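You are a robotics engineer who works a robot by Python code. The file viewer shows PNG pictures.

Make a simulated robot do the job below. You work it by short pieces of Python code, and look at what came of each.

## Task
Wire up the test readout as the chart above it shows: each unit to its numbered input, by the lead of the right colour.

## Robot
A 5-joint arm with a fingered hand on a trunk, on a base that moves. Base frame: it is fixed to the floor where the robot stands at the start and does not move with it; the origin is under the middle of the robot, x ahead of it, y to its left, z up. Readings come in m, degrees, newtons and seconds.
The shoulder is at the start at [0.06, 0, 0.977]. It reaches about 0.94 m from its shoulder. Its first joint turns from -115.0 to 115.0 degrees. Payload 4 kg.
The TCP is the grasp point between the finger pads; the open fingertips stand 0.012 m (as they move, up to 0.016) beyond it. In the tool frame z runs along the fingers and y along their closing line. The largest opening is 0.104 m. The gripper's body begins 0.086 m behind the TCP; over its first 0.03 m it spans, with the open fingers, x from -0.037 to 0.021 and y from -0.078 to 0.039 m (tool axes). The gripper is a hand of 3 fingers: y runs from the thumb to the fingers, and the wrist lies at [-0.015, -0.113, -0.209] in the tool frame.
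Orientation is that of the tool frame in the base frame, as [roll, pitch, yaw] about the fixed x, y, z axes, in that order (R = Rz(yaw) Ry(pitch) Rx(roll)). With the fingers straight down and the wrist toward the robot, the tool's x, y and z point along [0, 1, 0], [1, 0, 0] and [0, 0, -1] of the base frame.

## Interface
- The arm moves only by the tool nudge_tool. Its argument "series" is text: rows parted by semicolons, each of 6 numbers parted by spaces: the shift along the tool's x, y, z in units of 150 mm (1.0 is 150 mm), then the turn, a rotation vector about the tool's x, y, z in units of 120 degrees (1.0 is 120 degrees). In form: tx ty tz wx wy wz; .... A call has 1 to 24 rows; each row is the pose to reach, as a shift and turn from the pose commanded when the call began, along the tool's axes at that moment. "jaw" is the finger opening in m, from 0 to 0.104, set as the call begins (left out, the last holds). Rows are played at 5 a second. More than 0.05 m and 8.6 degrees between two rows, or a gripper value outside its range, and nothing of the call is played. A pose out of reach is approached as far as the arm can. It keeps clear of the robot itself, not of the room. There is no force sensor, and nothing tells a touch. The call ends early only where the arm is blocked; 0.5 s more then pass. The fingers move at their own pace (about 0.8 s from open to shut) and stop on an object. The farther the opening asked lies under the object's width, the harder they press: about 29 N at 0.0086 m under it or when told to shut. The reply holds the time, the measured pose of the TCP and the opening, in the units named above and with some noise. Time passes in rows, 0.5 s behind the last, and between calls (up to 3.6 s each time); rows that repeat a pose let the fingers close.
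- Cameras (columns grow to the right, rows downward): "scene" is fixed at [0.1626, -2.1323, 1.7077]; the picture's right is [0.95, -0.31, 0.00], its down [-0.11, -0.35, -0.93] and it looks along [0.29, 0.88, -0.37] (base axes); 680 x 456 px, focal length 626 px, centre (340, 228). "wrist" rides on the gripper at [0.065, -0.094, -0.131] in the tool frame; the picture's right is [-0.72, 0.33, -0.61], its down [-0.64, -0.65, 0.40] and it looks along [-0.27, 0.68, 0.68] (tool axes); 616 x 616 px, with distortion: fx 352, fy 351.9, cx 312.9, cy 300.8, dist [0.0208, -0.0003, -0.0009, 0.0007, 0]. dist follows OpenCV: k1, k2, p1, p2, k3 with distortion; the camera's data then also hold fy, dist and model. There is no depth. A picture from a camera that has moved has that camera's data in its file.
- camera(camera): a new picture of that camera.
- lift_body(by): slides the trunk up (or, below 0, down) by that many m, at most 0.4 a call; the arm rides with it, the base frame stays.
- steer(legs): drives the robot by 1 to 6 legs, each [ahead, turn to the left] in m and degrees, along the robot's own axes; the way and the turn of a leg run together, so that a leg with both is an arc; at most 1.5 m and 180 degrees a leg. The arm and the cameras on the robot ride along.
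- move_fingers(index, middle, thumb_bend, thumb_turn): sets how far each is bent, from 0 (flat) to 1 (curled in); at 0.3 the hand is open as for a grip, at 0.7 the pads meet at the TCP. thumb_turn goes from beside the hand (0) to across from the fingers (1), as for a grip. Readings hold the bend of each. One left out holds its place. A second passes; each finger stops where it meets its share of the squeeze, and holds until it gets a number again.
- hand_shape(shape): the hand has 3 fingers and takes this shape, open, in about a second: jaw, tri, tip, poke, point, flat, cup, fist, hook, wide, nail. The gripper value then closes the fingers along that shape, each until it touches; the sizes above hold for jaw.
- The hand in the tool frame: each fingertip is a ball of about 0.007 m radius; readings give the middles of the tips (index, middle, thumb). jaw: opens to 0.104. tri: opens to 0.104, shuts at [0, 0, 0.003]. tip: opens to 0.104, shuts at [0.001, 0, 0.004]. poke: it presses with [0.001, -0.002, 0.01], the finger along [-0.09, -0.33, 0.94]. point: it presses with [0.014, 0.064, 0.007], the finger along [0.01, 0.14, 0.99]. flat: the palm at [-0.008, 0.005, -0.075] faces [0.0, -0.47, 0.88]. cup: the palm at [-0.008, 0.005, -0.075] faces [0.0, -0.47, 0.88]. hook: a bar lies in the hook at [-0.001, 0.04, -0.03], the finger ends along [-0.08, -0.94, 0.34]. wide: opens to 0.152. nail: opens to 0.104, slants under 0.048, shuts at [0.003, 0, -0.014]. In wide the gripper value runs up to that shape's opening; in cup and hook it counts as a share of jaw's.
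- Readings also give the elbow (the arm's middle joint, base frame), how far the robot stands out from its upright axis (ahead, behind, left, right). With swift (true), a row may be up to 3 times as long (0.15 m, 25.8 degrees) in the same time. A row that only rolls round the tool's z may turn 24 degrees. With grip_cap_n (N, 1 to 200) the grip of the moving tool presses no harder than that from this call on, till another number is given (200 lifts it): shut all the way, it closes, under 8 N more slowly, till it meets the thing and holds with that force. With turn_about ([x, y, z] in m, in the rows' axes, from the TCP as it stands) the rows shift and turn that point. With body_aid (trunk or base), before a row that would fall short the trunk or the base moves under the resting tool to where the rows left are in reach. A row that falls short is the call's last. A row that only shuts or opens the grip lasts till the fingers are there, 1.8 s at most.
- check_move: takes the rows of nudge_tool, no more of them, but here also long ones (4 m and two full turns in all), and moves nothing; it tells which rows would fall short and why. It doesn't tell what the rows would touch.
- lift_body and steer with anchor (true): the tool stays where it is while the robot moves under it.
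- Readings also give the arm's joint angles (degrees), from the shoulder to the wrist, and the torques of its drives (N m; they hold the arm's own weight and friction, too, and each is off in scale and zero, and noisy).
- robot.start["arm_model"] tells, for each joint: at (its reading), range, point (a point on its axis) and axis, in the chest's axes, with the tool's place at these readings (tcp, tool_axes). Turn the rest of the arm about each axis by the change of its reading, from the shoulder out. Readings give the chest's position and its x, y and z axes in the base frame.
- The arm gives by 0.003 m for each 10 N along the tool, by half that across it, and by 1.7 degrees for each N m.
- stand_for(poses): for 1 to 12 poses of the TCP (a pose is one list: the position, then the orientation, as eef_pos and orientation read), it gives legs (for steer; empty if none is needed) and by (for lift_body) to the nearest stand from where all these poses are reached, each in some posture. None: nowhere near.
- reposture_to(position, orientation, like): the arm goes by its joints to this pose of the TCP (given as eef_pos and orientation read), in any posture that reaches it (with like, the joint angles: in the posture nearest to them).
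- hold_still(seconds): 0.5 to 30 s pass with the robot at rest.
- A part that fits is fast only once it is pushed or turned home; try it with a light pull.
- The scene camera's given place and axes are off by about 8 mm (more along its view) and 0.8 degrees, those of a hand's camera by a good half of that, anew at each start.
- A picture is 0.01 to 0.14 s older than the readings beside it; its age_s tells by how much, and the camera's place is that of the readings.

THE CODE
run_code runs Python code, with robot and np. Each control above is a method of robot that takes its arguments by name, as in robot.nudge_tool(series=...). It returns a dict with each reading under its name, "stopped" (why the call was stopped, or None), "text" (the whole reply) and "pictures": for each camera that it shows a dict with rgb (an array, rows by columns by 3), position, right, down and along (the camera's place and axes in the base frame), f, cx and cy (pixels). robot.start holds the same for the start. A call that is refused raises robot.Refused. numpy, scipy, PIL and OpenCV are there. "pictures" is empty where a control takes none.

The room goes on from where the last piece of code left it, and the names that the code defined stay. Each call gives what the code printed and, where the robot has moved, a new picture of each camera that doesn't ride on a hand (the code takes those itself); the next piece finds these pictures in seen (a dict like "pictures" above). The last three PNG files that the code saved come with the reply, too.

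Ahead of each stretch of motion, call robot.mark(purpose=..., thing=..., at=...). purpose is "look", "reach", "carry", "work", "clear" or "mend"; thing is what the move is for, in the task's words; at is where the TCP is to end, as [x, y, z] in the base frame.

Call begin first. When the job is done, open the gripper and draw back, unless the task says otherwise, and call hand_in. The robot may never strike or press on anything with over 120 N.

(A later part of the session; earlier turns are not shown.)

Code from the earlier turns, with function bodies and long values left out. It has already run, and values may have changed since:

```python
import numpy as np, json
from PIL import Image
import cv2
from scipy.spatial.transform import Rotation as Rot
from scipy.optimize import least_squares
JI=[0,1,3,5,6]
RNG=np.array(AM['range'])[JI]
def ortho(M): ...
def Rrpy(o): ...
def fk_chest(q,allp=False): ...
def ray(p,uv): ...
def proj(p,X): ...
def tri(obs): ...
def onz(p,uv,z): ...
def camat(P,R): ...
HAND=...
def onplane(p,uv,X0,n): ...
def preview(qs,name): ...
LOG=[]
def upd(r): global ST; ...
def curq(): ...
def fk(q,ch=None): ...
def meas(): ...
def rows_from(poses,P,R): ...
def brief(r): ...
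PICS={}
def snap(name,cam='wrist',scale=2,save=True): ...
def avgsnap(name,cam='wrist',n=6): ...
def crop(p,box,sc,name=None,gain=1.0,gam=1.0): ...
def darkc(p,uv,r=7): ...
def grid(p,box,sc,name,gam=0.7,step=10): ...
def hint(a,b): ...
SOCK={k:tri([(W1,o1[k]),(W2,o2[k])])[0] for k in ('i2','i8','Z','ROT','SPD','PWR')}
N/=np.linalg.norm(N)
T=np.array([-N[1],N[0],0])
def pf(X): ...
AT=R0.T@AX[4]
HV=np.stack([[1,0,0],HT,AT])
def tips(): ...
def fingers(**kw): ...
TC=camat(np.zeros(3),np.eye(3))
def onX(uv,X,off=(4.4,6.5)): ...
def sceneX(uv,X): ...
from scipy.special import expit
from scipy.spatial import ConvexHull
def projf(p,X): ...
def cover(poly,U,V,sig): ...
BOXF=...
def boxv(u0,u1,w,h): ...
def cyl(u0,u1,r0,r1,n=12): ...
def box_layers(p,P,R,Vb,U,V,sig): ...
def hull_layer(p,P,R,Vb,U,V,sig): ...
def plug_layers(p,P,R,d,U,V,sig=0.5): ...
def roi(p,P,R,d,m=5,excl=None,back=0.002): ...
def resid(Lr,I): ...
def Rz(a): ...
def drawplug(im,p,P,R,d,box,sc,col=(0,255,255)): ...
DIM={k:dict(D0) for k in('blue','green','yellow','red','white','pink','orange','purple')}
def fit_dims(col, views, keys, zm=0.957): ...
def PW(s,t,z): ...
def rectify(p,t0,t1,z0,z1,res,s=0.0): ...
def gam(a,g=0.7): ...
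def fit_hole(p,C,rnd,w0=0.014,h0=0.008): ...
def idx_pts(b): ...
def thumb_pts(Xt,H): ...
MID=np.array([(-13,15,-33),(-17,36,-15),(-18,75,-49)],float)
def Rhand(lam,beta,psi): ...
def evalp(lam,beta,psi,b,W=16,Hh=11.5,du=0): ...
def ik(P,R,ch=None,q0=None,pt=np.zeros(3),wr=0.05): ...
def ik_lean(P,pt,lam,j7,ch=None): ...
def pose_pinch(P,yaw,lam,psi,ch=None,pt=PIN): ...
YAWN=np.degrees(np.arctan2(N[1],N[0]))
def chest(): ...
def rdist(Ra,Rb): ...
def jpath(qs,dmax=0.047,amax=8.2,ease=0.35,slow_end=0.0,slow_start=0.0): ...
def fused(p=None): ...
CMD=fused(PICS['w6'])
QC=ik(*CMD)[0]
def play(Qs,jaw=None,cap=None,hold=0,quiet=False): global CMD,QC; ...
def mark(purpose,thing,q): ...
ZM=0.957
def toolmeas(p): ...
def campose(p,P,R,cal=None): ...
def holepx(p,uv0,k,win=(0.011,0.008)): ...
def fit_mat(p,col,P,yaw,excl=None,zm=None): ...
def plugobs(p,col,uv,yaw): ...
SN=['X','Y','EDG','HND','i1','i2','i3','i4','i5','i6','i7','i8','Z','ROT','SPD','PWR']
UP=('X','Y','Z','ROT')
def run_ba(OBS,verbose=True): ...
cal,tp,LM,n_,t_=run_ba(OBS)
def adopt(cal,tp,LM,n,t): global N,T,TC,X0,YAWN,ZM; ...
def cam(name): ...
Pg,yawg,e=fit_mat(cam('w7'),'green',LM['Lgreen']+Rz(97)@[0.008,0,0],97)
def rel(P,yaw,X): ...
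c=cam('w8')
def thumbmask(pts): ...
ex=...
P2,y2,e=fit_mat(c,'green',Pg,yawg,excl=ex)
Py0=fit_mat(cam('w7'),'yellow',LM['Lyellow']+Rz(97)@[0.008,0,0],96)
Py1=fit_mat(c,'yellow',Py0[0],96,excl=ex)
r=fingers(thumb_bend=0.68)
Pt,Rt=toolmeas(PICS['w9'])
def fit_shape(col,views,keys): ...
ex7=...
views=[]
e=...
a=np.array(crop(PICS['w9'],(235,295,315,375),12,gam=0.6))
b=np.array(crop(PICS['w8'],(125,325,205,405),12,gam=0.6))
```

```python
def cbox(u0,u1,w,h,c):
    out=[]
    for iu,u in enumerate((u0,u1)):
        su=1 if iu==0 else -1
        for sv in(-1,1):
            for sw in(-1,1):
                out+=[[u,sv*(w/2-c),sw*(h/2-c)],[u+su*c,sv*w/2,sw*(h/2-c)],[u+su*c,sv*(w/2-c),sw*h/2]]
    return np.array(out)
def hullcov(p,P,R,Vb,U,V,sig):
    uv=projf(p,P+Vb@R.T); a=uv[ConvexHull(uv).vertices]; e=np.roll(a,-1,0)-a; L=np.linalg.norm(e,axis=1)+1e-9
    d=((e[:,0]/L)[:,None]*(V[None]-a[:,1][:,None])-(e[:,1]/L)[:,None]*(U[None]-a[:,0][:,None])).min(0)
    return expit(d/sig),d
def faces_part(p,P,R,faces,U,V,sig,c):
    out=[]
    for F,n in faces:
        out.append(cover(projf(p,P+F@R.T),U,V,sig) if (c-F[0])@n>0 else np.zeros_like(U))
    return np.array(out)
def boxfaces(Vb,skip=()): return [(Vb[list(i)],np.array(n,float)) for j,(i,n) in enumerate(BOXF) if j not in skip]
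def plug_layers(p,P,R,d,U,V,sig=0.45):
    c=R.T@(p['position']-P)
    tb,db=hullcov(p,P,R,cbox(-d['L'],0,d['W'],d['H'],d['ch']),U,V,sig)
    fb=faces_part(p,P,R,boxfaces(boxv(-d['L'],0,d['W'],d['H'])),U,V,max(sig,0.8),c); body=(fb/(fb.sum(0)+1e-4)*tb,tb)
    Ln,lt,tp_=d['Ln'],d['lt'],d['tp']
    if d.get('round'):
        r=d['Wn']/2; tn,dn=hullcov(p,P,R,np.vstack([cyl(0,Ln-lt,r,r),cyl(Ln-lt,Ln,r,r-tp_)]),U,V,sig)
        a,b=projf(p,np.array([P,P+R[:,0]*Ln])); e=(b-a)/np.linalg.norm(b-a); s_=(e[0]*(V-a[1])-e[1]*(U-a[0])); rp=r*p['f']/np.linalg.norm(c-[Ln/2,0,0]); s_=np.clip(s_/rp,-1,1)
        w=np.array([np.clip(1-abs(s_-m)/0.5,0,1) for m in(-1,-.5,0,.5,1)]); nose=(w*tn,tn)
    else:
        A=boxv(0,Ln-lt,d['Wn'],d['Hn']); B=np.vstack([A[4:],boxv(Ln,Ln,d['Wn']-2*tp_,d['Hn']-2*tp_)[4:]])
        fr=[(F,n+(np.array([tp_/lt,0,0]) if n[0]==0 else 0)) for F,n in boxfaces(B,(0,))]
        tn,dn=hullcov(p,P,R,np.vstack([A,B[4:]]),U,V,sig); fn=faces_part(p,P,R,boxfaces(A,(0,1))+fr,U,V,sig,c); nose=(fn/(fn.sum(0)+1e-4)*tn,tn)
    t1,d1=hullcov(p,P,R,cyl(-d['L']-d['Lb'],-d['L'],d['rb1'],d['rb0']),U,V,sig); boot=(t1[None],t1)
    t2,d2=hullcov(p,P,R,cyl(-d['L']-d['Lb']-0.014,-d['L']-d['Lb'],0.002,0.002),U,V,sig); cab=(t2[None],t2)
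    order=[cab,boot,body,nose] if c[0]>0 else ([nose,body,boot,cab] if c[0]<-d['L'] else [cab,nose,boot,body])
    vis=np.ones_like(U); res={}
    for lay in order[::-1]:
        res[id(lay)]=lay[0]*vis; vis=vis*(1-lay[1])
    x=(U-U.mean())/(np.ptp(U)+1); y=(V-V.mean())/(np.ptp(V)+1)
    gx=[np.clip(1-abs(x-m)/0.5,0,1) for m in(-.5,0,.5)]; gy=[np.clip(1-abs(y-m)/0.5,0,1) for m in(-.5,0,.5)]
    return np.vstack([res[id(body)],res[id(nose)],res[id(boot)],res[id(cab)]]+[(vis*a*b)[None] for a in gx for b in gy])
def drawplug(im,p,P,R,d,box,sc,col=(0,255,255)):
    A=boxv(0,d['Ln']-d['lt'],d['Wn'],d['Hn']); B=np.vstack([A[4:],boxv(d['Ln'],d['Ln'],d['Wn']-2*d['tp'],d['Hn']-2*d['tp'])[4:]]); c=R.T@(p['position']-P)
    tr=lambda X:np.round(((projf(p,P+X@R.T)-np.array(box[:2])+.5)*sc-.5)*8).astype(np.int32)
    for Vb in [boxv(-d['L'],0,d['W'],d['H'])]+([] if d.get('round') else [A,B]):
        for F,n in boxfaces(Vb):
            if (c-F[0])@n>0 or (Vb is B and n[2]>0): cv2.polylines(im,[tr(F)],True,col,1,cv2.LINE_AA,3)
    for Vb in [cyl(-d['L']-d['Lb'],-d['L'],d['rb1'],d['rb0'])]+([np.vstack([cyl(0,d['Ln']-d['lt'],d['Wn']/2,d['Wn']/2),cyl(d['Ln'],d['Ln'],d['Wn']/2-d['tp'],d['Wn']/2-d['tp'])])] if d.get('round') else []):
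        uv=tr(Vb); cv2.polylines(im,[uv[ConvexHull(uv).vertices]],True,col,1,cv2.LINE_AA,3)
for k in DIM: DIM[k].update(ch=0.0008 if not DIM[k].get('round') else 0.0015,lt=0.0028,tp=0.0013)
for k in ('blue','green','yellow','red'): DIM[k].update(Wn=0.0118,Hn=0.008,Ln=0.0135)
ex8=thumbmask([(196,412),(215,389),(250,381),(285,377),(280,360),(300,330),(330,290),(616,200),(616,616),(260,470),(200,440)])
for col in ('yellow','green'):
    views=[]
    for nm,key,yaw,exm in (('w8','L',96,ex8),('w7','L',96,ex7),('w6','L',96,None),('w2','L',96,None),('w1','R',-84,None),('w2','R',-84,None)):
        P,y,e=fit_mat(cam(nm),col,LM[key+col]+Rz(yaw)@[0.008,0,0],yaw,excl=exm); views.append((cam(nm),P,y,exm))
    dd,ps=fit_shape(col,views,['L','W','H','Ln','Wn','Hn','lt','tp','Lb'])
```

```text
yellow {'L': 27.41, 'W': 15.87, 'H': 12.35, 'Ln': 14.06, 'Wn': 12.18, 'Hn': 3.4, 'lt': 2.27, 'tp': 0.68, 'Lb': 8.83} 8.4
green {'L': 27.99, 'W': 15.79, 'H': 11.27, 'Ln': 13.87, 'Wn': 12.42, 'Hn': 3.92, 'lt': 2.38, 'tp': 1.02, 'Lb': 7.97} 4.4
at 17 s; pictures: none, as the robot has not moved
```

```python
for k in ('blue','green','yellow','red'): DIM[k].update(L=0.028,W=0.016,H=0.012,Ln=0.014,Wn=0.0121,Hn=0.008,lt=0.0025,tp=0.0012,Lb=0.0085)
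def capsmask(caps,M=None,c=None):
    M=np.zeros((616,616),np.uint8) if M is None else M; c=c or TC
    for A,B,ra,rb in caps:
        for s_ in np.linspace(0,1,14):
            X=A+(B-A)*s_; dist=np.linalg.norm(X-c['position']); z=(X-c['position'])@c['along']; uv=projf(c,X)[0]
            cv2.circle(M,(int(round(uv[0])),int(round(uv[1]))),int(round((ra+(rb-ra)*s_)*352/z*1.02)),1,-1)
    return M
def handmask(tp_=None,m=0.0008):
    tp_=tips() if tp_ is None else tp_; X=HV@tp_[2]*1000; Tp=thumb_pts(X[0],X[1]); Tp[:2]+=X-Tp[0]; Tp=Tp@HV/1000
    I=idx_pts(0.77); I[:2]+=HV@tp_[0]*1000-I[0]; I=I@HV/1000
    M=capsmask([(Tp[0],Tp[1],0.0088+m,0.0098+m),(Tp[1],Tp[1],0.0128+m,0.0128+m),(Tp[1],Tp[2],0.0098+m,0.0105+m),(Tp[2],Tp[3],0.012,0.016),(I[0],I[1],0.0072+m,0.008+m),(I[1],I[1],0.010+m,0.01+m),(I[1],I[2],0.009+m,0.010+m),(I[2],I[3],0.011+m,0.012+m)])
    cv2.fillPoly(M,[np.array([(400,228),(430,206),(470,206),(616,236),(616,550),(540,480),(482,385),(400,420),(340,360),(380,290)],np.int32)],1); return M
def fit_hand(name,col,Pin,Rin,excl=None,stages=((1.3,7),(0.45,4)),prior=(3.,15.),show=None,touch=True):
    """pose of the held plug in the TOOL frame"""
    p=dict(TC); p['rgb']=PICS[name]['rgb']; d=DIM[col]; tp_=np.array(PICS[name]['st']['fingertips']); excl=handmask(tp_) if excl is None else excl
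    piv=np.array([-0.012,0,0])
    def un(x):
        R=Rin@Rot.from_rotvec(x[3:],degrees=True).as_matrix(); return Pin+Rin@piv+Rin@x[:3]/1000-R@piv,R
    x=np.zeros(6)
    for sig,m in stages:
        U,V,I=roi(p,*un(x),d,m=m,excl=excl,back=0.010)
        def f(x):
            P,R=un(x); return np.concatenate([resid(plug_layers(p,P,R,d,U,V,sig),I)/25,x[:3]/prior[0],x[3:]/prior[1]])
        s_=least_squares(f,x,max_nfev=30,x_scale=[1,1,1,3,3,3]); x=s_.x
    P,R=un(x); sd=np.sqrt(np.diag(np.linalg.inv(s_.jac.T@s_.jac)))
    print('fit',x.round(1),'sd',sd.round(1),'rms %.1f'%(25*np.std(s_.fun)),'index in plug',(R.T@(tp_[0]-P)*1000).round(1),'thumb',(R.T@(tp_[2]-P)*1000).round(1),'a',(R.T@AT).round(3))
    if show:
        c=projf(p,P-R[:,0]*0.012)[0]; box=(int(c[0])-70,int(c[1])-70,int(c[0])+70,int(c[1])+70); q=dict(p); q['rgb']=p['rgb'].copy()
        ed=(cv2.dilate(excl,np.ones((3,3),np.uint8))-excl)>0; im0=np.array(crop(q,box,6,gam=0.65)); q['rgb'][ed]=(120,0,120); im=np.array(crop(q,box,6,gam=0.65)); drawplug(im,p,P,R,d,box,6); Image.fromarray(np.hstack([im0,im])).save(show)
    return P,R
def ypr(R): return Rot.from_matrix(R).as_euler('ZYX',degrees=True).round(1)
Pt,Rt=toolmeas(PICS['w9'])
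Rw=Rz(yawg-16)@Rot.from_euler('x',15,degrees=True).as_matrix(); Pw=Pg+Rz(yawg)@[0.002,-0.008,0.002]
GP,GR=fit_hand('w9','green',Rt.T@(Pw-Pt),Rt.T@Rw,show='c1.png'); print('world',rel(Pg,yawg,Pt+Rt@GP),ypr(Rt@GR))
```

```text
fit [ -1.3  -3.4  -2.5 -14.5   4.8  -2.4] sd [0.1 0.2 0.3 0.8 0.7 0.4] rms 4.6 index in plug [-11.9 -12.1   3.3] thumb [-15.8  15.1   2.9] a [ 0.185 -0.19  -0.964]
world [ -0.1 -10.5   3.6] [79.3  5.1  0.4]
at 17 s; pictures: c1.png
```

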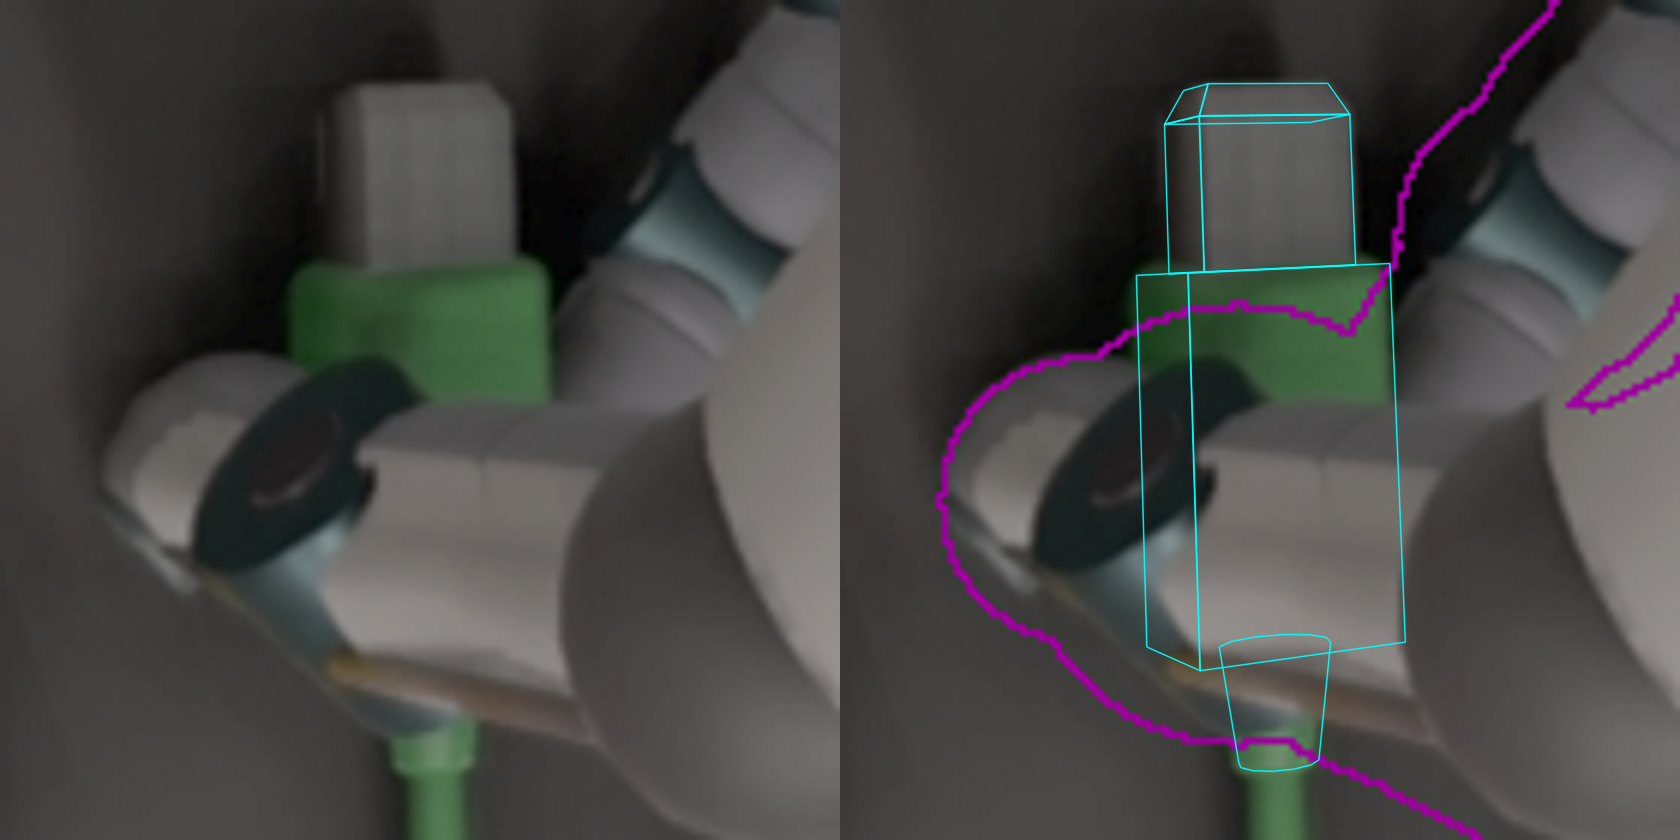

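```python
def topview(names,name='c1.png',res=0.0005,s0=0.06,s1=-0.39,t0=0.23,t1=-0.48,z=None,marks=(),ret=False):
    ss=np.arange(s0,s1,-res); ts=np.arange(t0,t1,-res); SS,TT=np.meshgrid(ss,ts,indexing='ij'); z=ZM+0.004 if z is None else z
    X=PW(0,0,z)+SS.reshape(-1,1)*N+TT.reshape(-1,1)*T; out=np.zeros(SS.shape+(3,),np.uint8)
    for nm in names:
        c=cam(nm); dep=((X-c['position'])@c['along']).reshape(SS.shape); uv=np.clip(projf(c,X),-5,700).astype(np.float32); mu,mv=uv[:,0].reshape(SS.shape),uv[:,1].reshape(SS.shape)
        M=handmask(np.array(PICS[nm]['st']['fingertips'])) if nm not in('w1','w2') else thumbmask(HAND)
        M=cv2.dilate(M,np.ones((7,7),np.uint8)); ok=(cv2.remap(1-M,mu,mv,cv2.INTER_NEAREST)>0)&(dep>0.03)
        out[ok]=cv2.remap(c['rgb'],mu,mv,cv2.INTER_LINEAR)[ok]
    out=gam(out,0.7).copy(); px=lambda s_,t_:(int((t0-t_)/res),int((s0-s_)/res))
    for s_ in np.arange(-0.35,0.06,0.05):
        if s1<s_<s0: cv2.putText(out,'%d'%round(s_*1000),(2,px(s_,0)[1]+4),0,0.45,(0,255,255)); 
        for t_ in np.arange(-0.45,0.21,0.05): cv2.circle(out,px(s_,t_),1,(0,255,255),-1)
    for t_ in np.arange(-0.45,0.21,0.05): cv2.putText(out,'%d'%round(t_*1000),(px(0,t_)[0]-12,12),0,0.45,(0,255,255))
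    for k in SN:
        a=pf(SOCK[k]); cv2.putText(out,k,(px(0,a[1])[0]-8,px(0,0)[1]-(18 if k in UP else 3)),0,0.45,(255,255,0))
    for X_ in marks: a=pf(X_); cv2.circle(out,px(a[0],a[1]),5,(255,0,255),1)
    Image.fromarray(out).save(name)
topview(['w2','w1','w6','w7'])
print(pf(Pt+Rt@GP),YAWN)
```

```text
[-0.115   0.1221  0.9631] 6.237442499042619
at 17 s; pictures: c1.png
```

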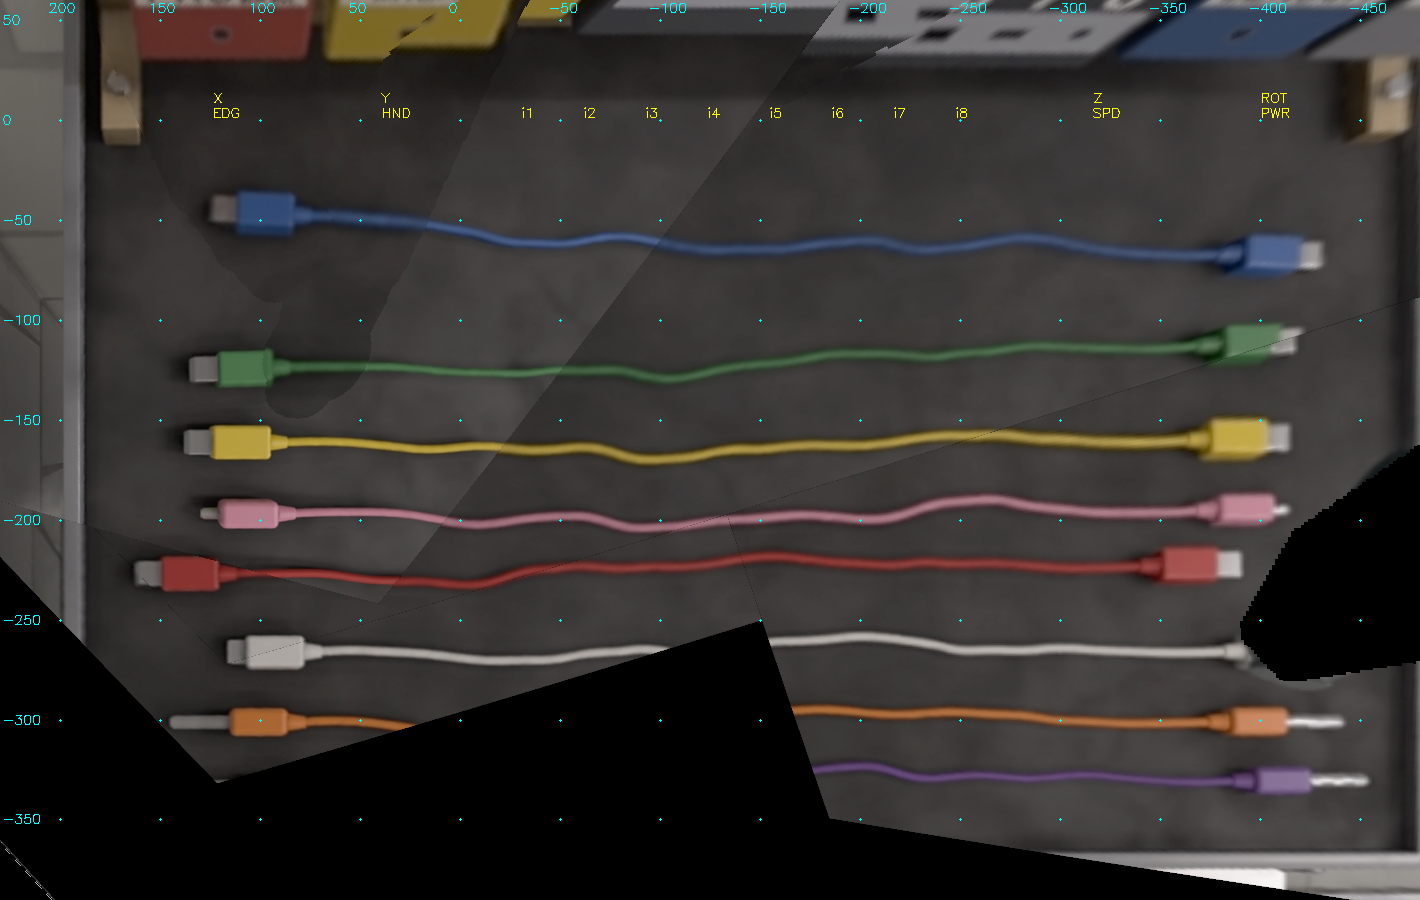

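```python
def ik_plug(P,Rdes,G,w=(1,1,3),q0=None,pt=np.zeros(3),ch=None):
    """plug point pt (plug frame) exactly at P; attitude as near to Rdes as the five joints allow. Returns q and (roll,pitch,yaw) error"""
    ch=ch or chest(); w=np.array(w,float)
    def f(q):
        Pq,Rq=fk(q,ch); Rp=Rq@G[1]; return np.concatenate([(Pq+Rq@G[0]+Rp@pt-P)*1000*30,w*Rot.from_matrix(Rdes.T@Rp).as_rotvec(degrees=True)])
    q0=np.array(QC if q0 is None else q0,float)
    s_=least_squares(f,np.clip(q0,RNG[:,0]+.6,RNG[:,1]-.6),bounds=(RNG[:,0]+.5,RNG[:,1]-.5),xtol=1e-12,ftol=1e-12,max_nfev=300)
    if np.linalg.norm(s_.fun[:3])>10: print('!! position short by',np.linalg.norm(s_.fun[:3])/30)
    return s_.x,(s_.fun[3:]/w).round(1)
def shifted(q,dP,wr=0.15):
    P,R=fk(q); return ik(P+np.array(dP,float),R,q0=q,wr=wr*0.2)[0]
def lows(q,G=None,d=None,tp_=None):
    P,R=fk(q); tp_=tips() if tp_ is None else tp_; I=idx_pts(0.77); I[0]=HV@tp_[0]*1000; I=I@HV/1000
    o=dict(tip=(P+R@I[0])[2]-0.007,DIP=(P+R@I[1])[2]-0.0075,thumb=(P+R@tp_[2])[2]-0.0083,midPIP=(P+R@(HV.T@MID[1]/1000))[2]-0.009)
    if G is not None: o['plug']=(P+(G[0]+cbox(-d['L'],0,d['W'],d['H'],d['ch'])@G[1].T)@R.T)[:,2].min()
    return {k:round(float((v-ZM)*1000),1) for k,v in o.items()}
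Pw,yw,e=fit_mat(cam('w9'),'green',Pt+Rt@GP,79.3,excl=handmask()); print(Pw,yw,e)
G=(Rt.T@(Pw-Pt),Rt.T@Rz(yw)); print('now',lows(ik(Pt,Rt)[0],G,DIM['green']))
qs,er=ik_plug(PW(-0.080,0.098,ZM+0.006+0.0035),Rz(23),G,q0=QC+[0,0,0,0,50]); print(qs,er,lows(qs,G,DIM['green']))
qa=shifted(QC,[0,0,0.016]); qm=ik_plug(PW(-0.092,0.112,ZM+0.030),Rz(50),G,q0=QC+[0,0,0,0,25])[0]; qb=shifted(qs,[0,0,0.012])
Qs=jpath([QC,qa,qm,qb,qs],slow_end=0.006,slow_start=0.006); print(len(Qs),[lows(q,G,DIM['green'])['plug'] for q in Qs])
mark('carry','green lead, left plug (turn it to face the panel)',qs)
r=play(Qs)
crop(avgsnap('w10',n=8),(60,150,460,550),3,'c1.png',gam=0.7); print(tips()*1000)
```

```text
[0.6688 0.1966 0.9655] 81.7281545788207 4.818034873164984
now {'tip': 0.9, 'DIP': 5.7, 'thumb': -0.3, 'midPIP': 14.1, 'plug': -0.0}
[-12.0076  37.8864  62.2975  72.7537  31.4735] [ 9.5 -1.8  0.1] {'tip': 1.9, 'DIP': 5.6, 'thumb': 5.2, 'midPIP': 8.9, 'plug': 1.6}
11 [2.2, 18.1, 24.2, 24.5, 23.4, 21.7, 20.5, 19.3, 16.7, 5.1, 1.6]
t 19.6 rows 11 stopped None | err mm [0.6 0.8 0.1] deg [-0.    0.04  0.17] | q [-12.   38.2  61.7  73.1  31.3] gap 0.0124
[[  4.8  -5.7  -6.3]
 [-10.   -7.5 -57.9]
 [ 27.1 -20.4   0.3]]
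at 20 s; pictures: scene, c1.png
```

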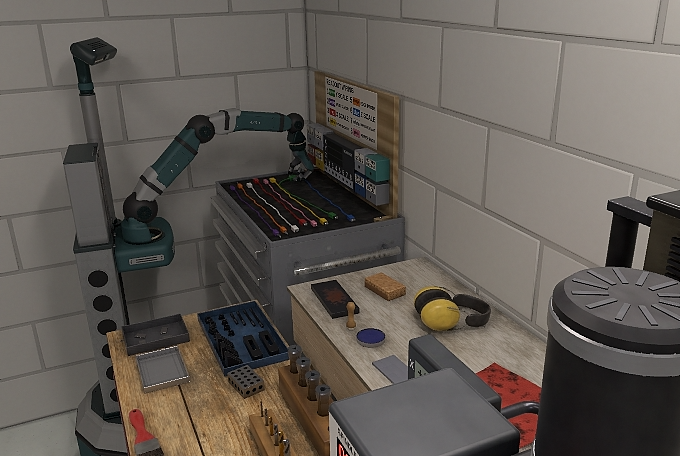

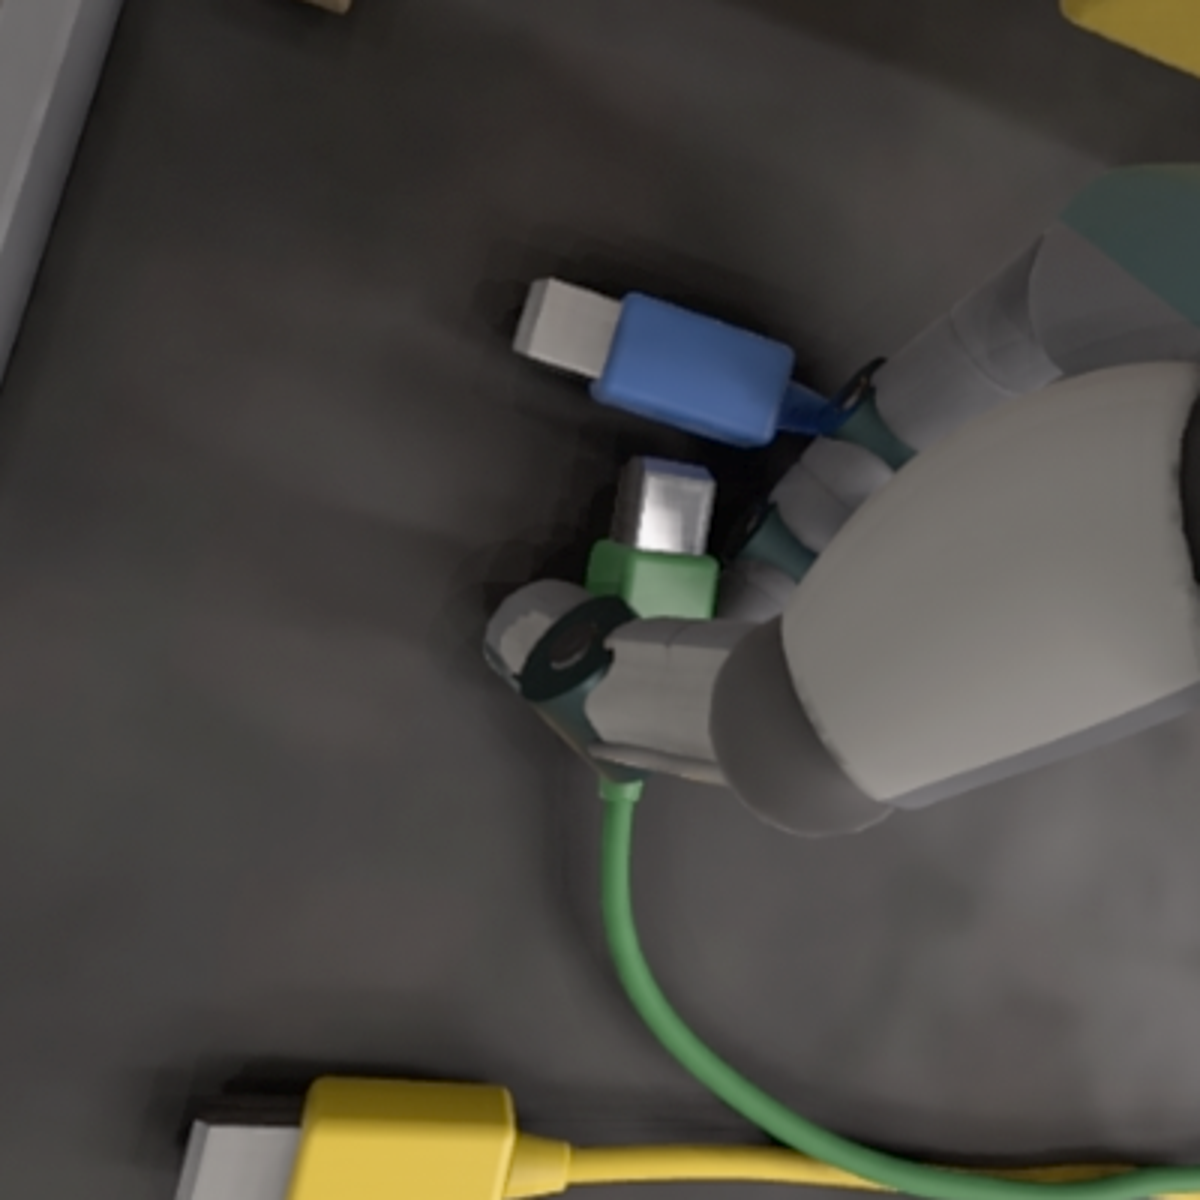

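```python
Pt,Rt=toolmeas(PICS['w10'])
GP,GR=fit_hand('w10','green',G[0],G[1]@Rz(-6),show='c2.png'); print('world',pf(Pt+Rt@GP),ypr(Rt@GR))
robot.mark(purpose='carry',thing='green lead, left plug (lay it down)',at=fk(QC)[0].tolist())
r=fingers(thumb_bend=0.44)
crop(avgsnap('w11',n=8),(60,150,460,550),3,'c1.png',gam=0.7)
```

```text
fit [ -1.8  -8.9 -25.2  36.7   9.2  -8. ] sd [0.1 0.2 0.4 0.2 0.7 0.5] rms 19.2 index in plug [-14.1  12.4  24.6] thumb [-15.8  33.5   7.1] a [ 0.309 -0.69  -0.654]
world [-0.0801  0.0934  0.9402] [14.5 11.  46.2]
bend [0.77, 1.0, 0.4, 0.88] stopped None gap 0.027 
 tips tool [[5.6, -7.6, -7.9], [-10.0, -7.5, -57.9], [25.1, -43.3, 1.4]] 
 XHD [[5.6, -1.3, -10.9], [-10.0, 28.9, -50.8], [25.1, -35.4, -24.9]]
at 21 s; pictures: scene, c2.png, c1.png
```

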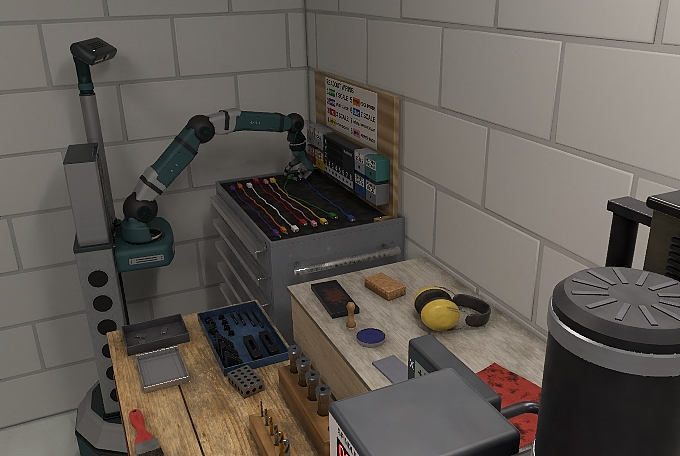

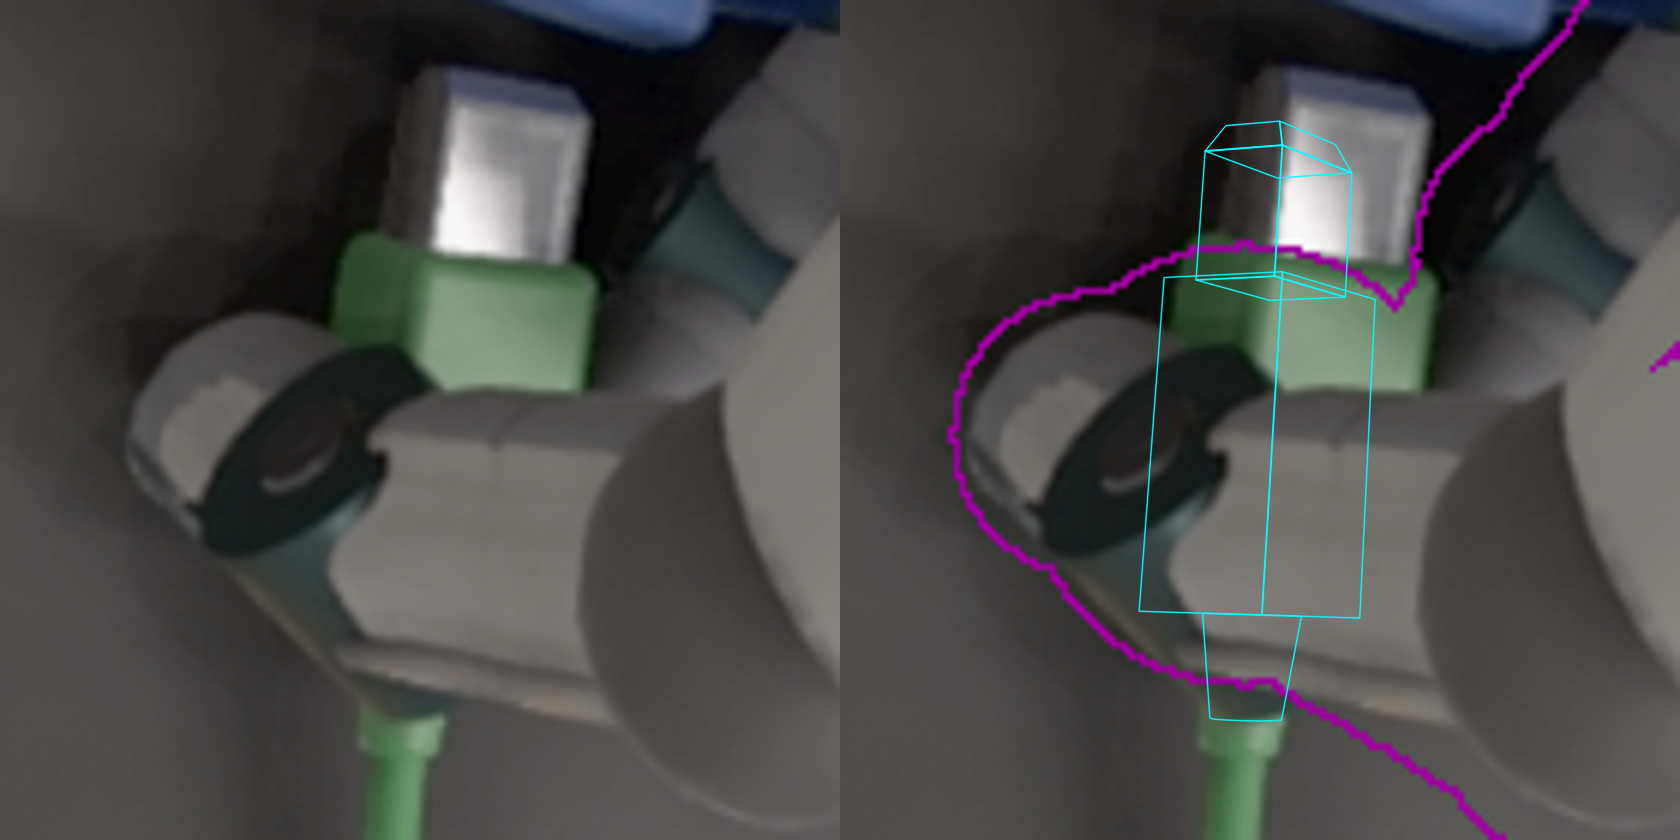

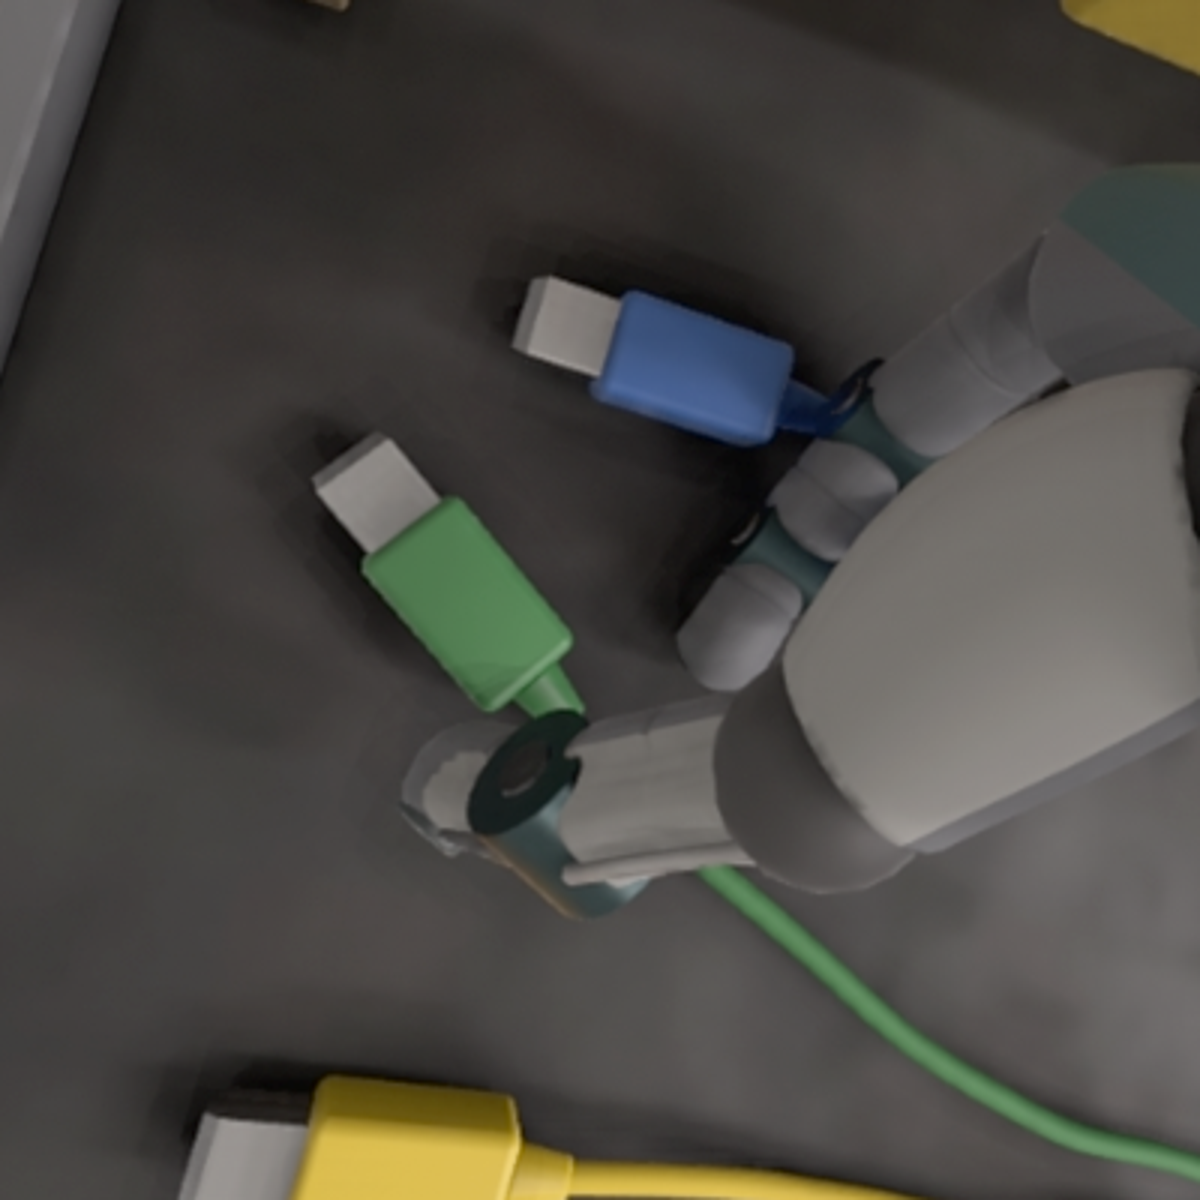

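```python
c=cam('w11'); C=onz(c,(60+468/3,150+605/3),ZM+0.012); Pg,yawg,e=fit_mat(c,'green',C+Rz(62)@[0.014,0,0],62,excl=handmask()); print(Pg,pf(Pg),yawg,e)
RT,RI=8.3,7.0
def thumb_at(b,turn):
    Xt=(1-turn)*150; return thumb_pts(Xt,-34.8+106*(b-0.45))
def box_near(S,lo,hi):
    C=np.clip(S,lo,hi); dd=np.linalg.norm(S-C,axis=1); i=dd.argmin(); return dd[i],C[i],S[i]
def seg(A,B,n=16): return A+np.linspace(0,1,n)[:,None]*(B-A)
def plan_pick(P,yaw,d,side,lamv,bi=0.70,turn=0.98,upin=17,hi=9.0,clear=0.5,z0=None,verbose=True):
    """side +1: fingers right of the plug, -1: left. lamv: lean toward the fingers seen along the plug"""
    Rp=Rz(yaw); O=np.array([P[0],P[1],ZM if z0 is None else z0]); W,Hh,L=d['W']*1000,d['H']*1000,d['L']*1000
    I=idx_pts(bi); it=HV.T@I[0]/1000; tgt=O+Rp@np.array([-upin,-side*(W/2+RI+clear),hi])/1000
    sh=chest()[0]+[0.06,0,0]; beta=(np.degrees(np.arctan2(P[1]-sh[1],P[0]-sh[0]))-yaw+180)%360-180; j7=90*side+beta; lam=lamv
    for it_ in range(14):
        q,e=ik_lean(tgt,it,lam,np.clip(j7,-171,171)); Pq,Rq=fk(q); toP=lambda X:((X@HV/1000)@Rq.T+Pq-O)@Rp*1000
        for b in np.arange(0.40,0.75,0.004):
            Tp=toP(thumb_at(b,turn)); dd,C,S=box_near(seg(Tp[0],Tp[1]),[-L-20,-W/2-side*clear,0],[20,W/2-side*clear,Hh])
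            if dd<RT: break
        a=Rp.T@Rq@AT; lv=np.degrees(np.arctan2(-side*a[1],-a[2])); du=C[0]+upin
        j7+= -side*np.degrees(du/27)*0.8*(-1); lam=np.clip(lam+(lamv-lv)*0.9,-30,55)
    n=(C-S)/dd; out=dict(q=q,bt=b,lam=lam,a=a,normal=np.degrees(np.arctan2(-n[2],abs(n[1]))),du=du,e=e,thumb=Tp[0],DIP=toP(I)[1],midPIP=toP(MID)[1],tgt=tgt,bi=bi,turn=turn)
    if verbose: print({k:np.round(v,2).tolist() for k,v in out.items()})
    return out
for lv in (22,27,32): pk=plan_pick(Pg,yawg,DIM['green'],1,lv)
```

```text
[0.7017 0.2097 0.9655] [-0.0817  0.1323  0.9655] 59.07914492153389 7.1285288338743875
{'q': [-21.36, 18.45, 96.69, 31.45, -125.15], 'bt': 0.75, 'lam': 33.43, 'a': [0.44, -0.34, -0.83], 'normal': 39.07, 'du': -1.78, 'e': 0.0, 'thumb': [-17.75, -19.37, 17.47], 'DIP': [-20.78, 0.59, 11.79], 'midPIP': [-2.3, 23.78, 27.65], 'tgt': [0.71, 0.19, 0.97], 'bi': 0.7, 'turn': 0.98}
{'q': [-21.28, 15.52, 104.36, 20.36, -135.74], 'bt': 0.75, 'lam': 39.73, 'a': [0.51, -0.39, -0.77], 'normal': 44.46, 'du': -1.76, 'e': 0.0, 'thumb': [-17.44, -18.1, 17.96], 'DIP': [-23.14, 0.1, 9.23], 'midPIP': [-8.71, 27.89, 21.46], 'tgt': [0.71, 0.19, 0.97], 'bi': 0.7, 'turn': 0.98}
{'q': [-21.11, 13.86, 110.47, 10.17, -145.12], 'bt': 0.75, 'lam': 45.44, 'a': [0.56, -0.44, -0.7], 'normal': 50.03, 'du': -1.85, 'e': 0.0, 'thumb': [-17.31, -16.79, 18.24], 'DIP': [-24.92, -0.87, 6.9], 'midPIP': [-14.04, 29.92, 14.89], 'tgt': [0.71, 0.19, 0.97], 'bi': 0.7, 'turn': 0.98}
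at 21 s; pictures: none, as the robot has not moved
```

```python
def plan_pick(P,yaw,d,side,lamv,bi=0.70,turn=0.98,upin=17,hi=9.0,clear=0.5,z0=None,verbose=True,skew=0.0):
    Rp=Rz(yaw); O=np.array([P[0],P[1],ZM if z0 is None else z0]); W,Hh,L=d['W']*1000,d['H']*1000,d['L']*1000
    I=idx_pts(bi); it=HV.T@I[0]/1000; tgt=O+Rp@np.array([-upin,-side*(W/2+RI+clear),hi])/1000
    sh=chest()[0]+[0.06,0,0]; beta=(np.degrees(np.arctan2(P[1]-sh[1],P[0]-sh[0]))-yaw+180)%360-180; j7=90*side+beta; lam=lamv
    for it_ in range(14):
        j7=np.clip(j7,-171,171); q,e=ik_lean(tgt,it,lam,j7); Pq,Rq=fk(q); toP=lambda X:((X@HV/1000)@Rq.T+Pq-O)@Rp*1000
        for b in np.arange(0.40,0.75,0.003):
            Tp=toP(thumb_at(b,turn)); dd,C,S=box_near(seg(Tp[0],Tp[1]),[-L-20,-W/2-side*clear,0],[20,W/2-side*clear,Hh])
            if dd<RT: break
        a=Rp.T@Rq@AT; lv=np.degrees(np.arctan2(-side*a[1],-a[2])); du=C[0]+upin-skew
        j7-=side*np.degrees(du/27)*0.7; lam=np.clip(lam+(lamv-lv)*0.9,-30,55)
    n=(C-S)/dd; out=dict(q=q,bt=b,lam=lam,a=a,normal=np.degrees(np.arctan2(-n[2],abs(n[1]))),du=du,e=e,thumb=Tp[0],DIP=toP(I)[1],PIP=toP(I)[2],MCP=toP(I)[3],midPIP=toP(MID)[1],bi=bi,turn=turn)
    if verbose: print({k:np.round(v,2).tolist() for k,v in out.items()})
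    out['tgt']=tgt; out['toP']=toP; return out
for lv in (22,27,32): pk=plan_pick(Pg,yawg,DIM['green'],1,lv)
for bi in (0.72,0.74): pk=plan_pick(Pg,yawg,DIM['green'],1,20,bi=bi,hi=8)
```

```text
{'q': [-14.25, 19.52, 94.22, 36.45, 66.21], 'bt': 0.6, 'lam': 29.81, 'a': [0.35, -0.35, -0.87], 'normal': 57.07, 'du': -0.0, 'e': 0.0, 'thumb': [-17.0, 11.99, 18.93], 'DIP': [-24.52, -24.98, 20.61], 'PIP': [-35.36, -41.16, 36.57], 'MCP': [-58.31, -57.2, 74.07], 'midPIP': [-57.4, -30.74, 24.55], 'bi': 0.7, 'turn': 0.98}
{'q': [-14.27, 16.87, 100.57, 26.71, 67.95], 'bt': 0.59, 'lam': 35.86, 'a': [0.42, -0.41, -0.81], 'normal': 43.07, 'du': -0.0, 'e': 0.0, 'thumb': [-17.0, 13.31, 17.43], 'DIP': [-25.75, -24.05, 20.47], 'PIP': [-38.36, -38.93, 36.39], 'MCP': [-64.87, -52.04, 72.66], 'midPIP': [-59.0, -28.8, 21.88], 'bi': 0.7, 'turn': 0.98}
{'q': [-14.29, 15.01, 106.01, 17.42, 69.35], 'bt': 0.58, 'lam': 41.56, 'a': [0.47, -0.47, -0.75], 'normal': 29.12, 'du': -0.0, 'e': 0.0, 'thumb': [-17.0, 14.52, 15.91], 'DIP': [-26.82, -23.2, 20.19], 'PIP': [-40.99, -36.9, 35.87], 'MCP': [-70.61, -47.37, 70.56], 'midPIP': [-60.17, -27.32, 19.16], 'bi': 0.7, 'turn': 0.98}
{'q': [-14.05, 22.07, 90.06, 40.65, 60.44], 'bt': 0.55, 'lam': 27.22, 'a': [0.32, -0.32, -0.89], 'normal': 34.7, 'du': -0.0, 'e': 0.0, 'thumb': [-17.0, 14.1, 16.57], 'DIP': [-22.4, -27.86, 18.26], 'PIP': [-30.34, -45.83, 34.28], 'MCP': [-48.9, -64.01, 72.01], 'midPIP': [-53.5, -37.81, 22.57], 'bi': 0.72, 'turn': 0.98}
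{'q': [-13.96, 23.21, 88.82, 40.8, 56.22], 'bt': 0.51, 'lam': 27.18, 'a': [0.32, -0.32, -0.89], 'normal': 10.07, 'du': -0.0, 'e': 0.0, 'thumb': [-17.0, 15.6, 13.44], 'DIP': [-20.56, -29.55, 16.6], 'PIP': [-26.39, -48.57, 31.95], 'MCP': [-42.5, -67.53, 69.83], 'midPIP': [-49.93, -42.87, 19.94], 'bi': 0.74, 'turn': 0.98}
at 21 s; pictures: none, as the robot has not moved
```

```python
pk=plan_pick(Pg,yawg,DIM['green'],1,17,bi=0.745,hi=8.5)
qh=shifted(pk['q'],[0,0,0.022])
Qs=jpath([QC,shifted(QC,[0,0,0.018]),qh]); print(len(Qs),[lows(q) for q in Qs])
mark('mend','green lead, left plug (it sprang back; grip anew)',pk['q'])
r=play(Qs,cap=20)
r=fingers(index=0.745,thumb_bend=0.45,thumb_turn=0.98)
crop(avgsnap('w12',n=8),(130,230,400,500),4,'c1.png',gam=0.7)
P2,y2,e=fit_mat(cam('w12'),'green',Pg,yawg,excl=handmask()); print(P2-Pg,y2,e,(toolmeas(PICS['w12'])[0]-CMD[0])*1000)
print(projf(TC,tips()))
```

```text
{'q': [-13.96, 25.62, 84.15, 46.9, 54.67], 'bt': 0.51, 'lam': 23.33, 'a': [0.28, -0.28, -0.92], 'normal': 15.61, 'du': -0.0, 'e': 0.0, 'thumb': [-17.0, 15.16, 14.14], 'DIP': [-19.53, -30.15, 16.1], 'PIP': [-23.9, -50.11, 30.47], 'MCP': [-37.34, -71.09, 68.33], 'midPIP': [-48.14, -44.71, 19.95], 'bi': 0.74, 'turn': 0.98}
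5 [{'tip': 24.6, 'DIP': 26.1, 'thumb': 34.8, 'midPIP': 29.3}, {'tip': 33.4, 'DIP': 35.7, 'thumb': 42.8, 'midPIP': 38.6}, {'tip': 34.9, 'DIP': 37.9, 'thumb': 44.2, 'midPIP': 39.9}, {'tip': 32.4, 'DIP': 35.8, 'thumb': 42.1, 'midPIP': 36.3}, {'tip': 29.9, 'DIP': 33.4, 'thumb': 40.0, 'midPIP': 32.9}]
t 22.1 rows 5 stopped None | err mm [-0.4 -0.  -0.9] deg [-0.04 -0.12  0.05] | q [-13.9  24.7  82.   49.9  54.6] gap 0.0254
bend [0.74, 1.0, 0.53, 0.98] stopped None gap 0.0236 
 tips tool [[5.0, -3.3, -1.2], [-10.0, -7.5, -57.9], [2.7, -40.5, 2.9]] 
 XHD [[5.0, -1.9, -2.9], [-10.0, 28.9, -50.8], [2.7, -34.1, -22.1]]
[ 0.0009 -0.0002  0.    ] 59.084760213227156 6.23549288606454 [ 0.3144  0.6278 -1.026 ]
[[296.1755 361.7409]
 [410.3153 351.8097]
 [261.6302 437.2476]]
at 23 s; pictures: scene, c1.png
```

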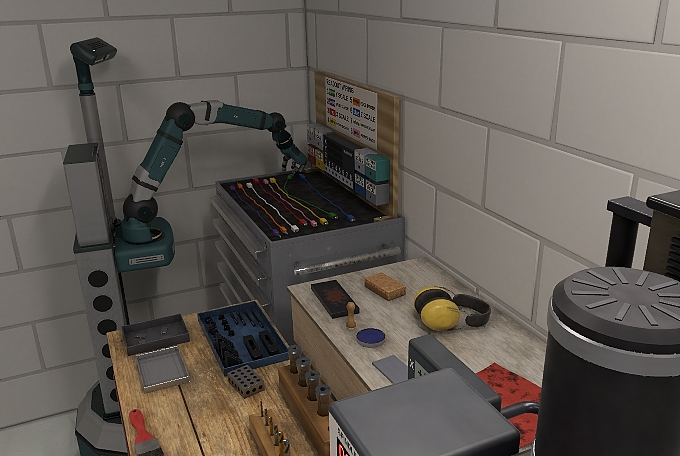

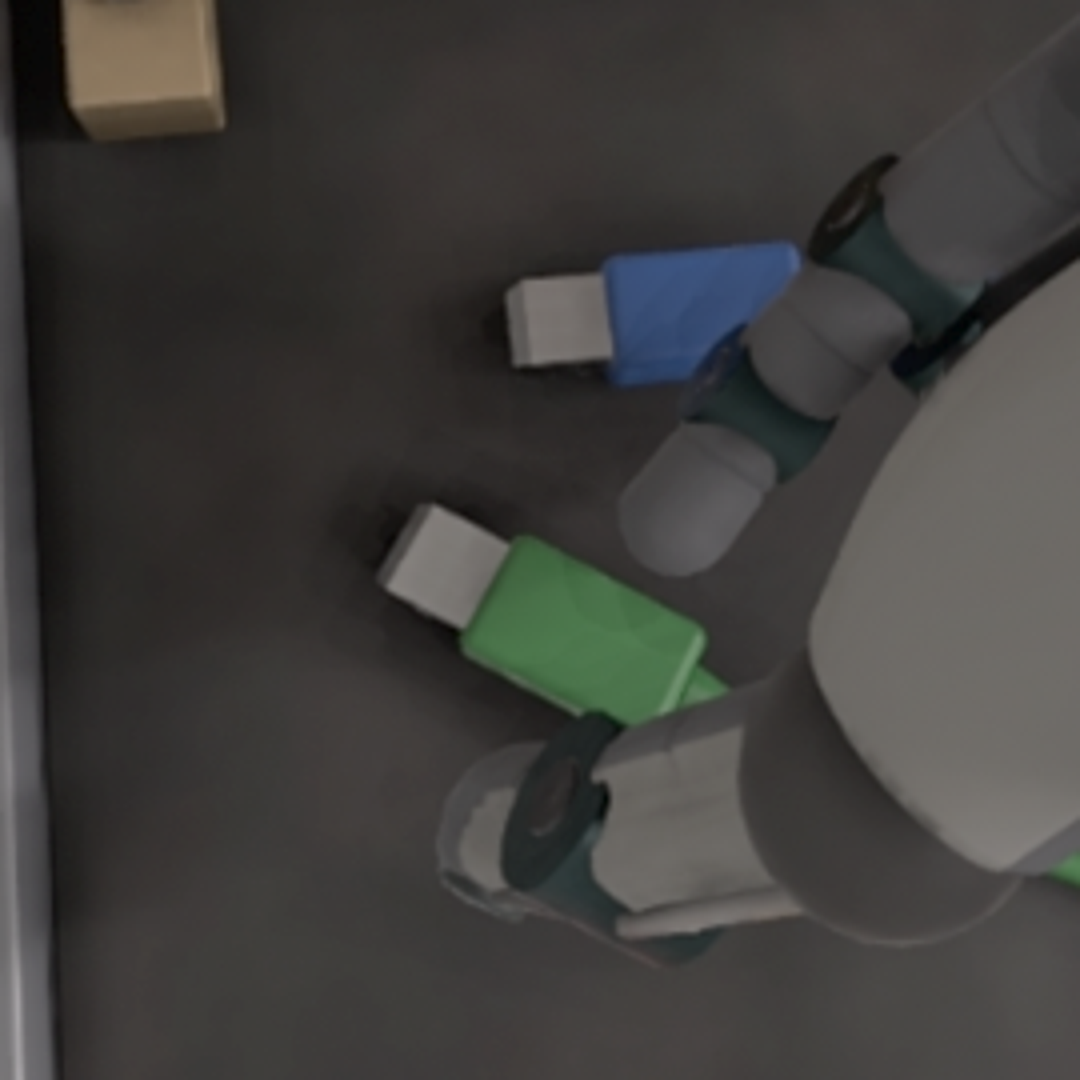

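```python
def resync(name,gain=0.7):
    global CMD,QC
    Pm,Rm=PICS[name]['tp'] if 'tp' in PICS[name] else toolmeas(PICS[name])
    P=CMD[0]+gain*(Pm-CMD[0]); R=Rot.from_rotvec(gain*Rot.from_matrix(Rm@CMD[1].T).as_rotvec()).as_matrix()@CMD[1]
    CMD=(P,R); QC=ik(P,R,q0=QC)[0]
resync('w12')
Pg=(Pg+2*P2)/3; pk=plan_pick(Pg,yawg,DIM['green'],1,17,bi=0.745,hi=8.5)
mark('reach','green lead, left plug',pk['q'])
r=play(jpath([QC,pk['q']],slow_end=0.008))
avgsnap('w13',n=8)
r=fingers(thumb_bend=0.545); print(np.array(r['joint torques'])[JI],(fused()[0]-CMD[0])*1000)
avgsnap('w14',n=8)
Image.fromarray(np.hstack([np.array(crop(PICS[k],(190,300,360,470),5,gam=0.7)) for k in('w13','w14')])).save('c1.png')
for k in('w13','w14'): print(fit_mat(cam(k),'green',Pg,yawg,excl=handmask(np.array(PICS[k]['st']['fingertips']))),Pg)
```

```text
{'q': [-13.94, 25.72, 83.99, 46.97, 54.64], 'bt': 0.51, 'lam': 23.32, 'a': [0.28, -0.28, -0.92], 'normal': 15.61, 'du': -0.0, 'e': 0.0, 'thumb': [-17.0, 15.16, 14.14], 'DIP': [-19.53, -30.15, 16.1], 'PIP': [-23.89, -50.11, 30.48], 'MCP': [-37.32, -71.09, 68.33], 'midPIP': [-48.13, -44.71, 19.95], 'bi': 0.74, 'turn': 0.98}
t 23.8 rows 2 stopped None | err mm [0.6 0.  0.9] deg [-0.03 -0.13  0.05] | q [-13.9  25.7  83.9  47.   54.6] gap 0.0236
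bend [0.74, 1.0, 0.58, 0.99] stopped None gap 0.0126 
 tips tool [[6.6, -2.1, -1.8], [-10.0, -7.5, -57.9], [2.8, -28.6, 4.7]] 
 XHD [[6.6, -0.6, -2.7], [-10.0, 28.9, -50.8], [2.8, -25.7, -13.5]]
[  0.69 -17.02  -7.53  -0.67  -0.18] [-0.4401  0.4452  1.8963]
(array([0.7023, 0.2093, 0.9655]), np.float64(58.772342072045696), np.float64(6.10815479334658)) [0.7023 0.2096 0.9655]
(array([0.7048, 0.2087, 0.9655]), np.float64(60.44451037182285), np.float64(4.974779245512406)) [0.7023 0.2096 0.9655]
at 25 s; pictures: scene, c1.png
```

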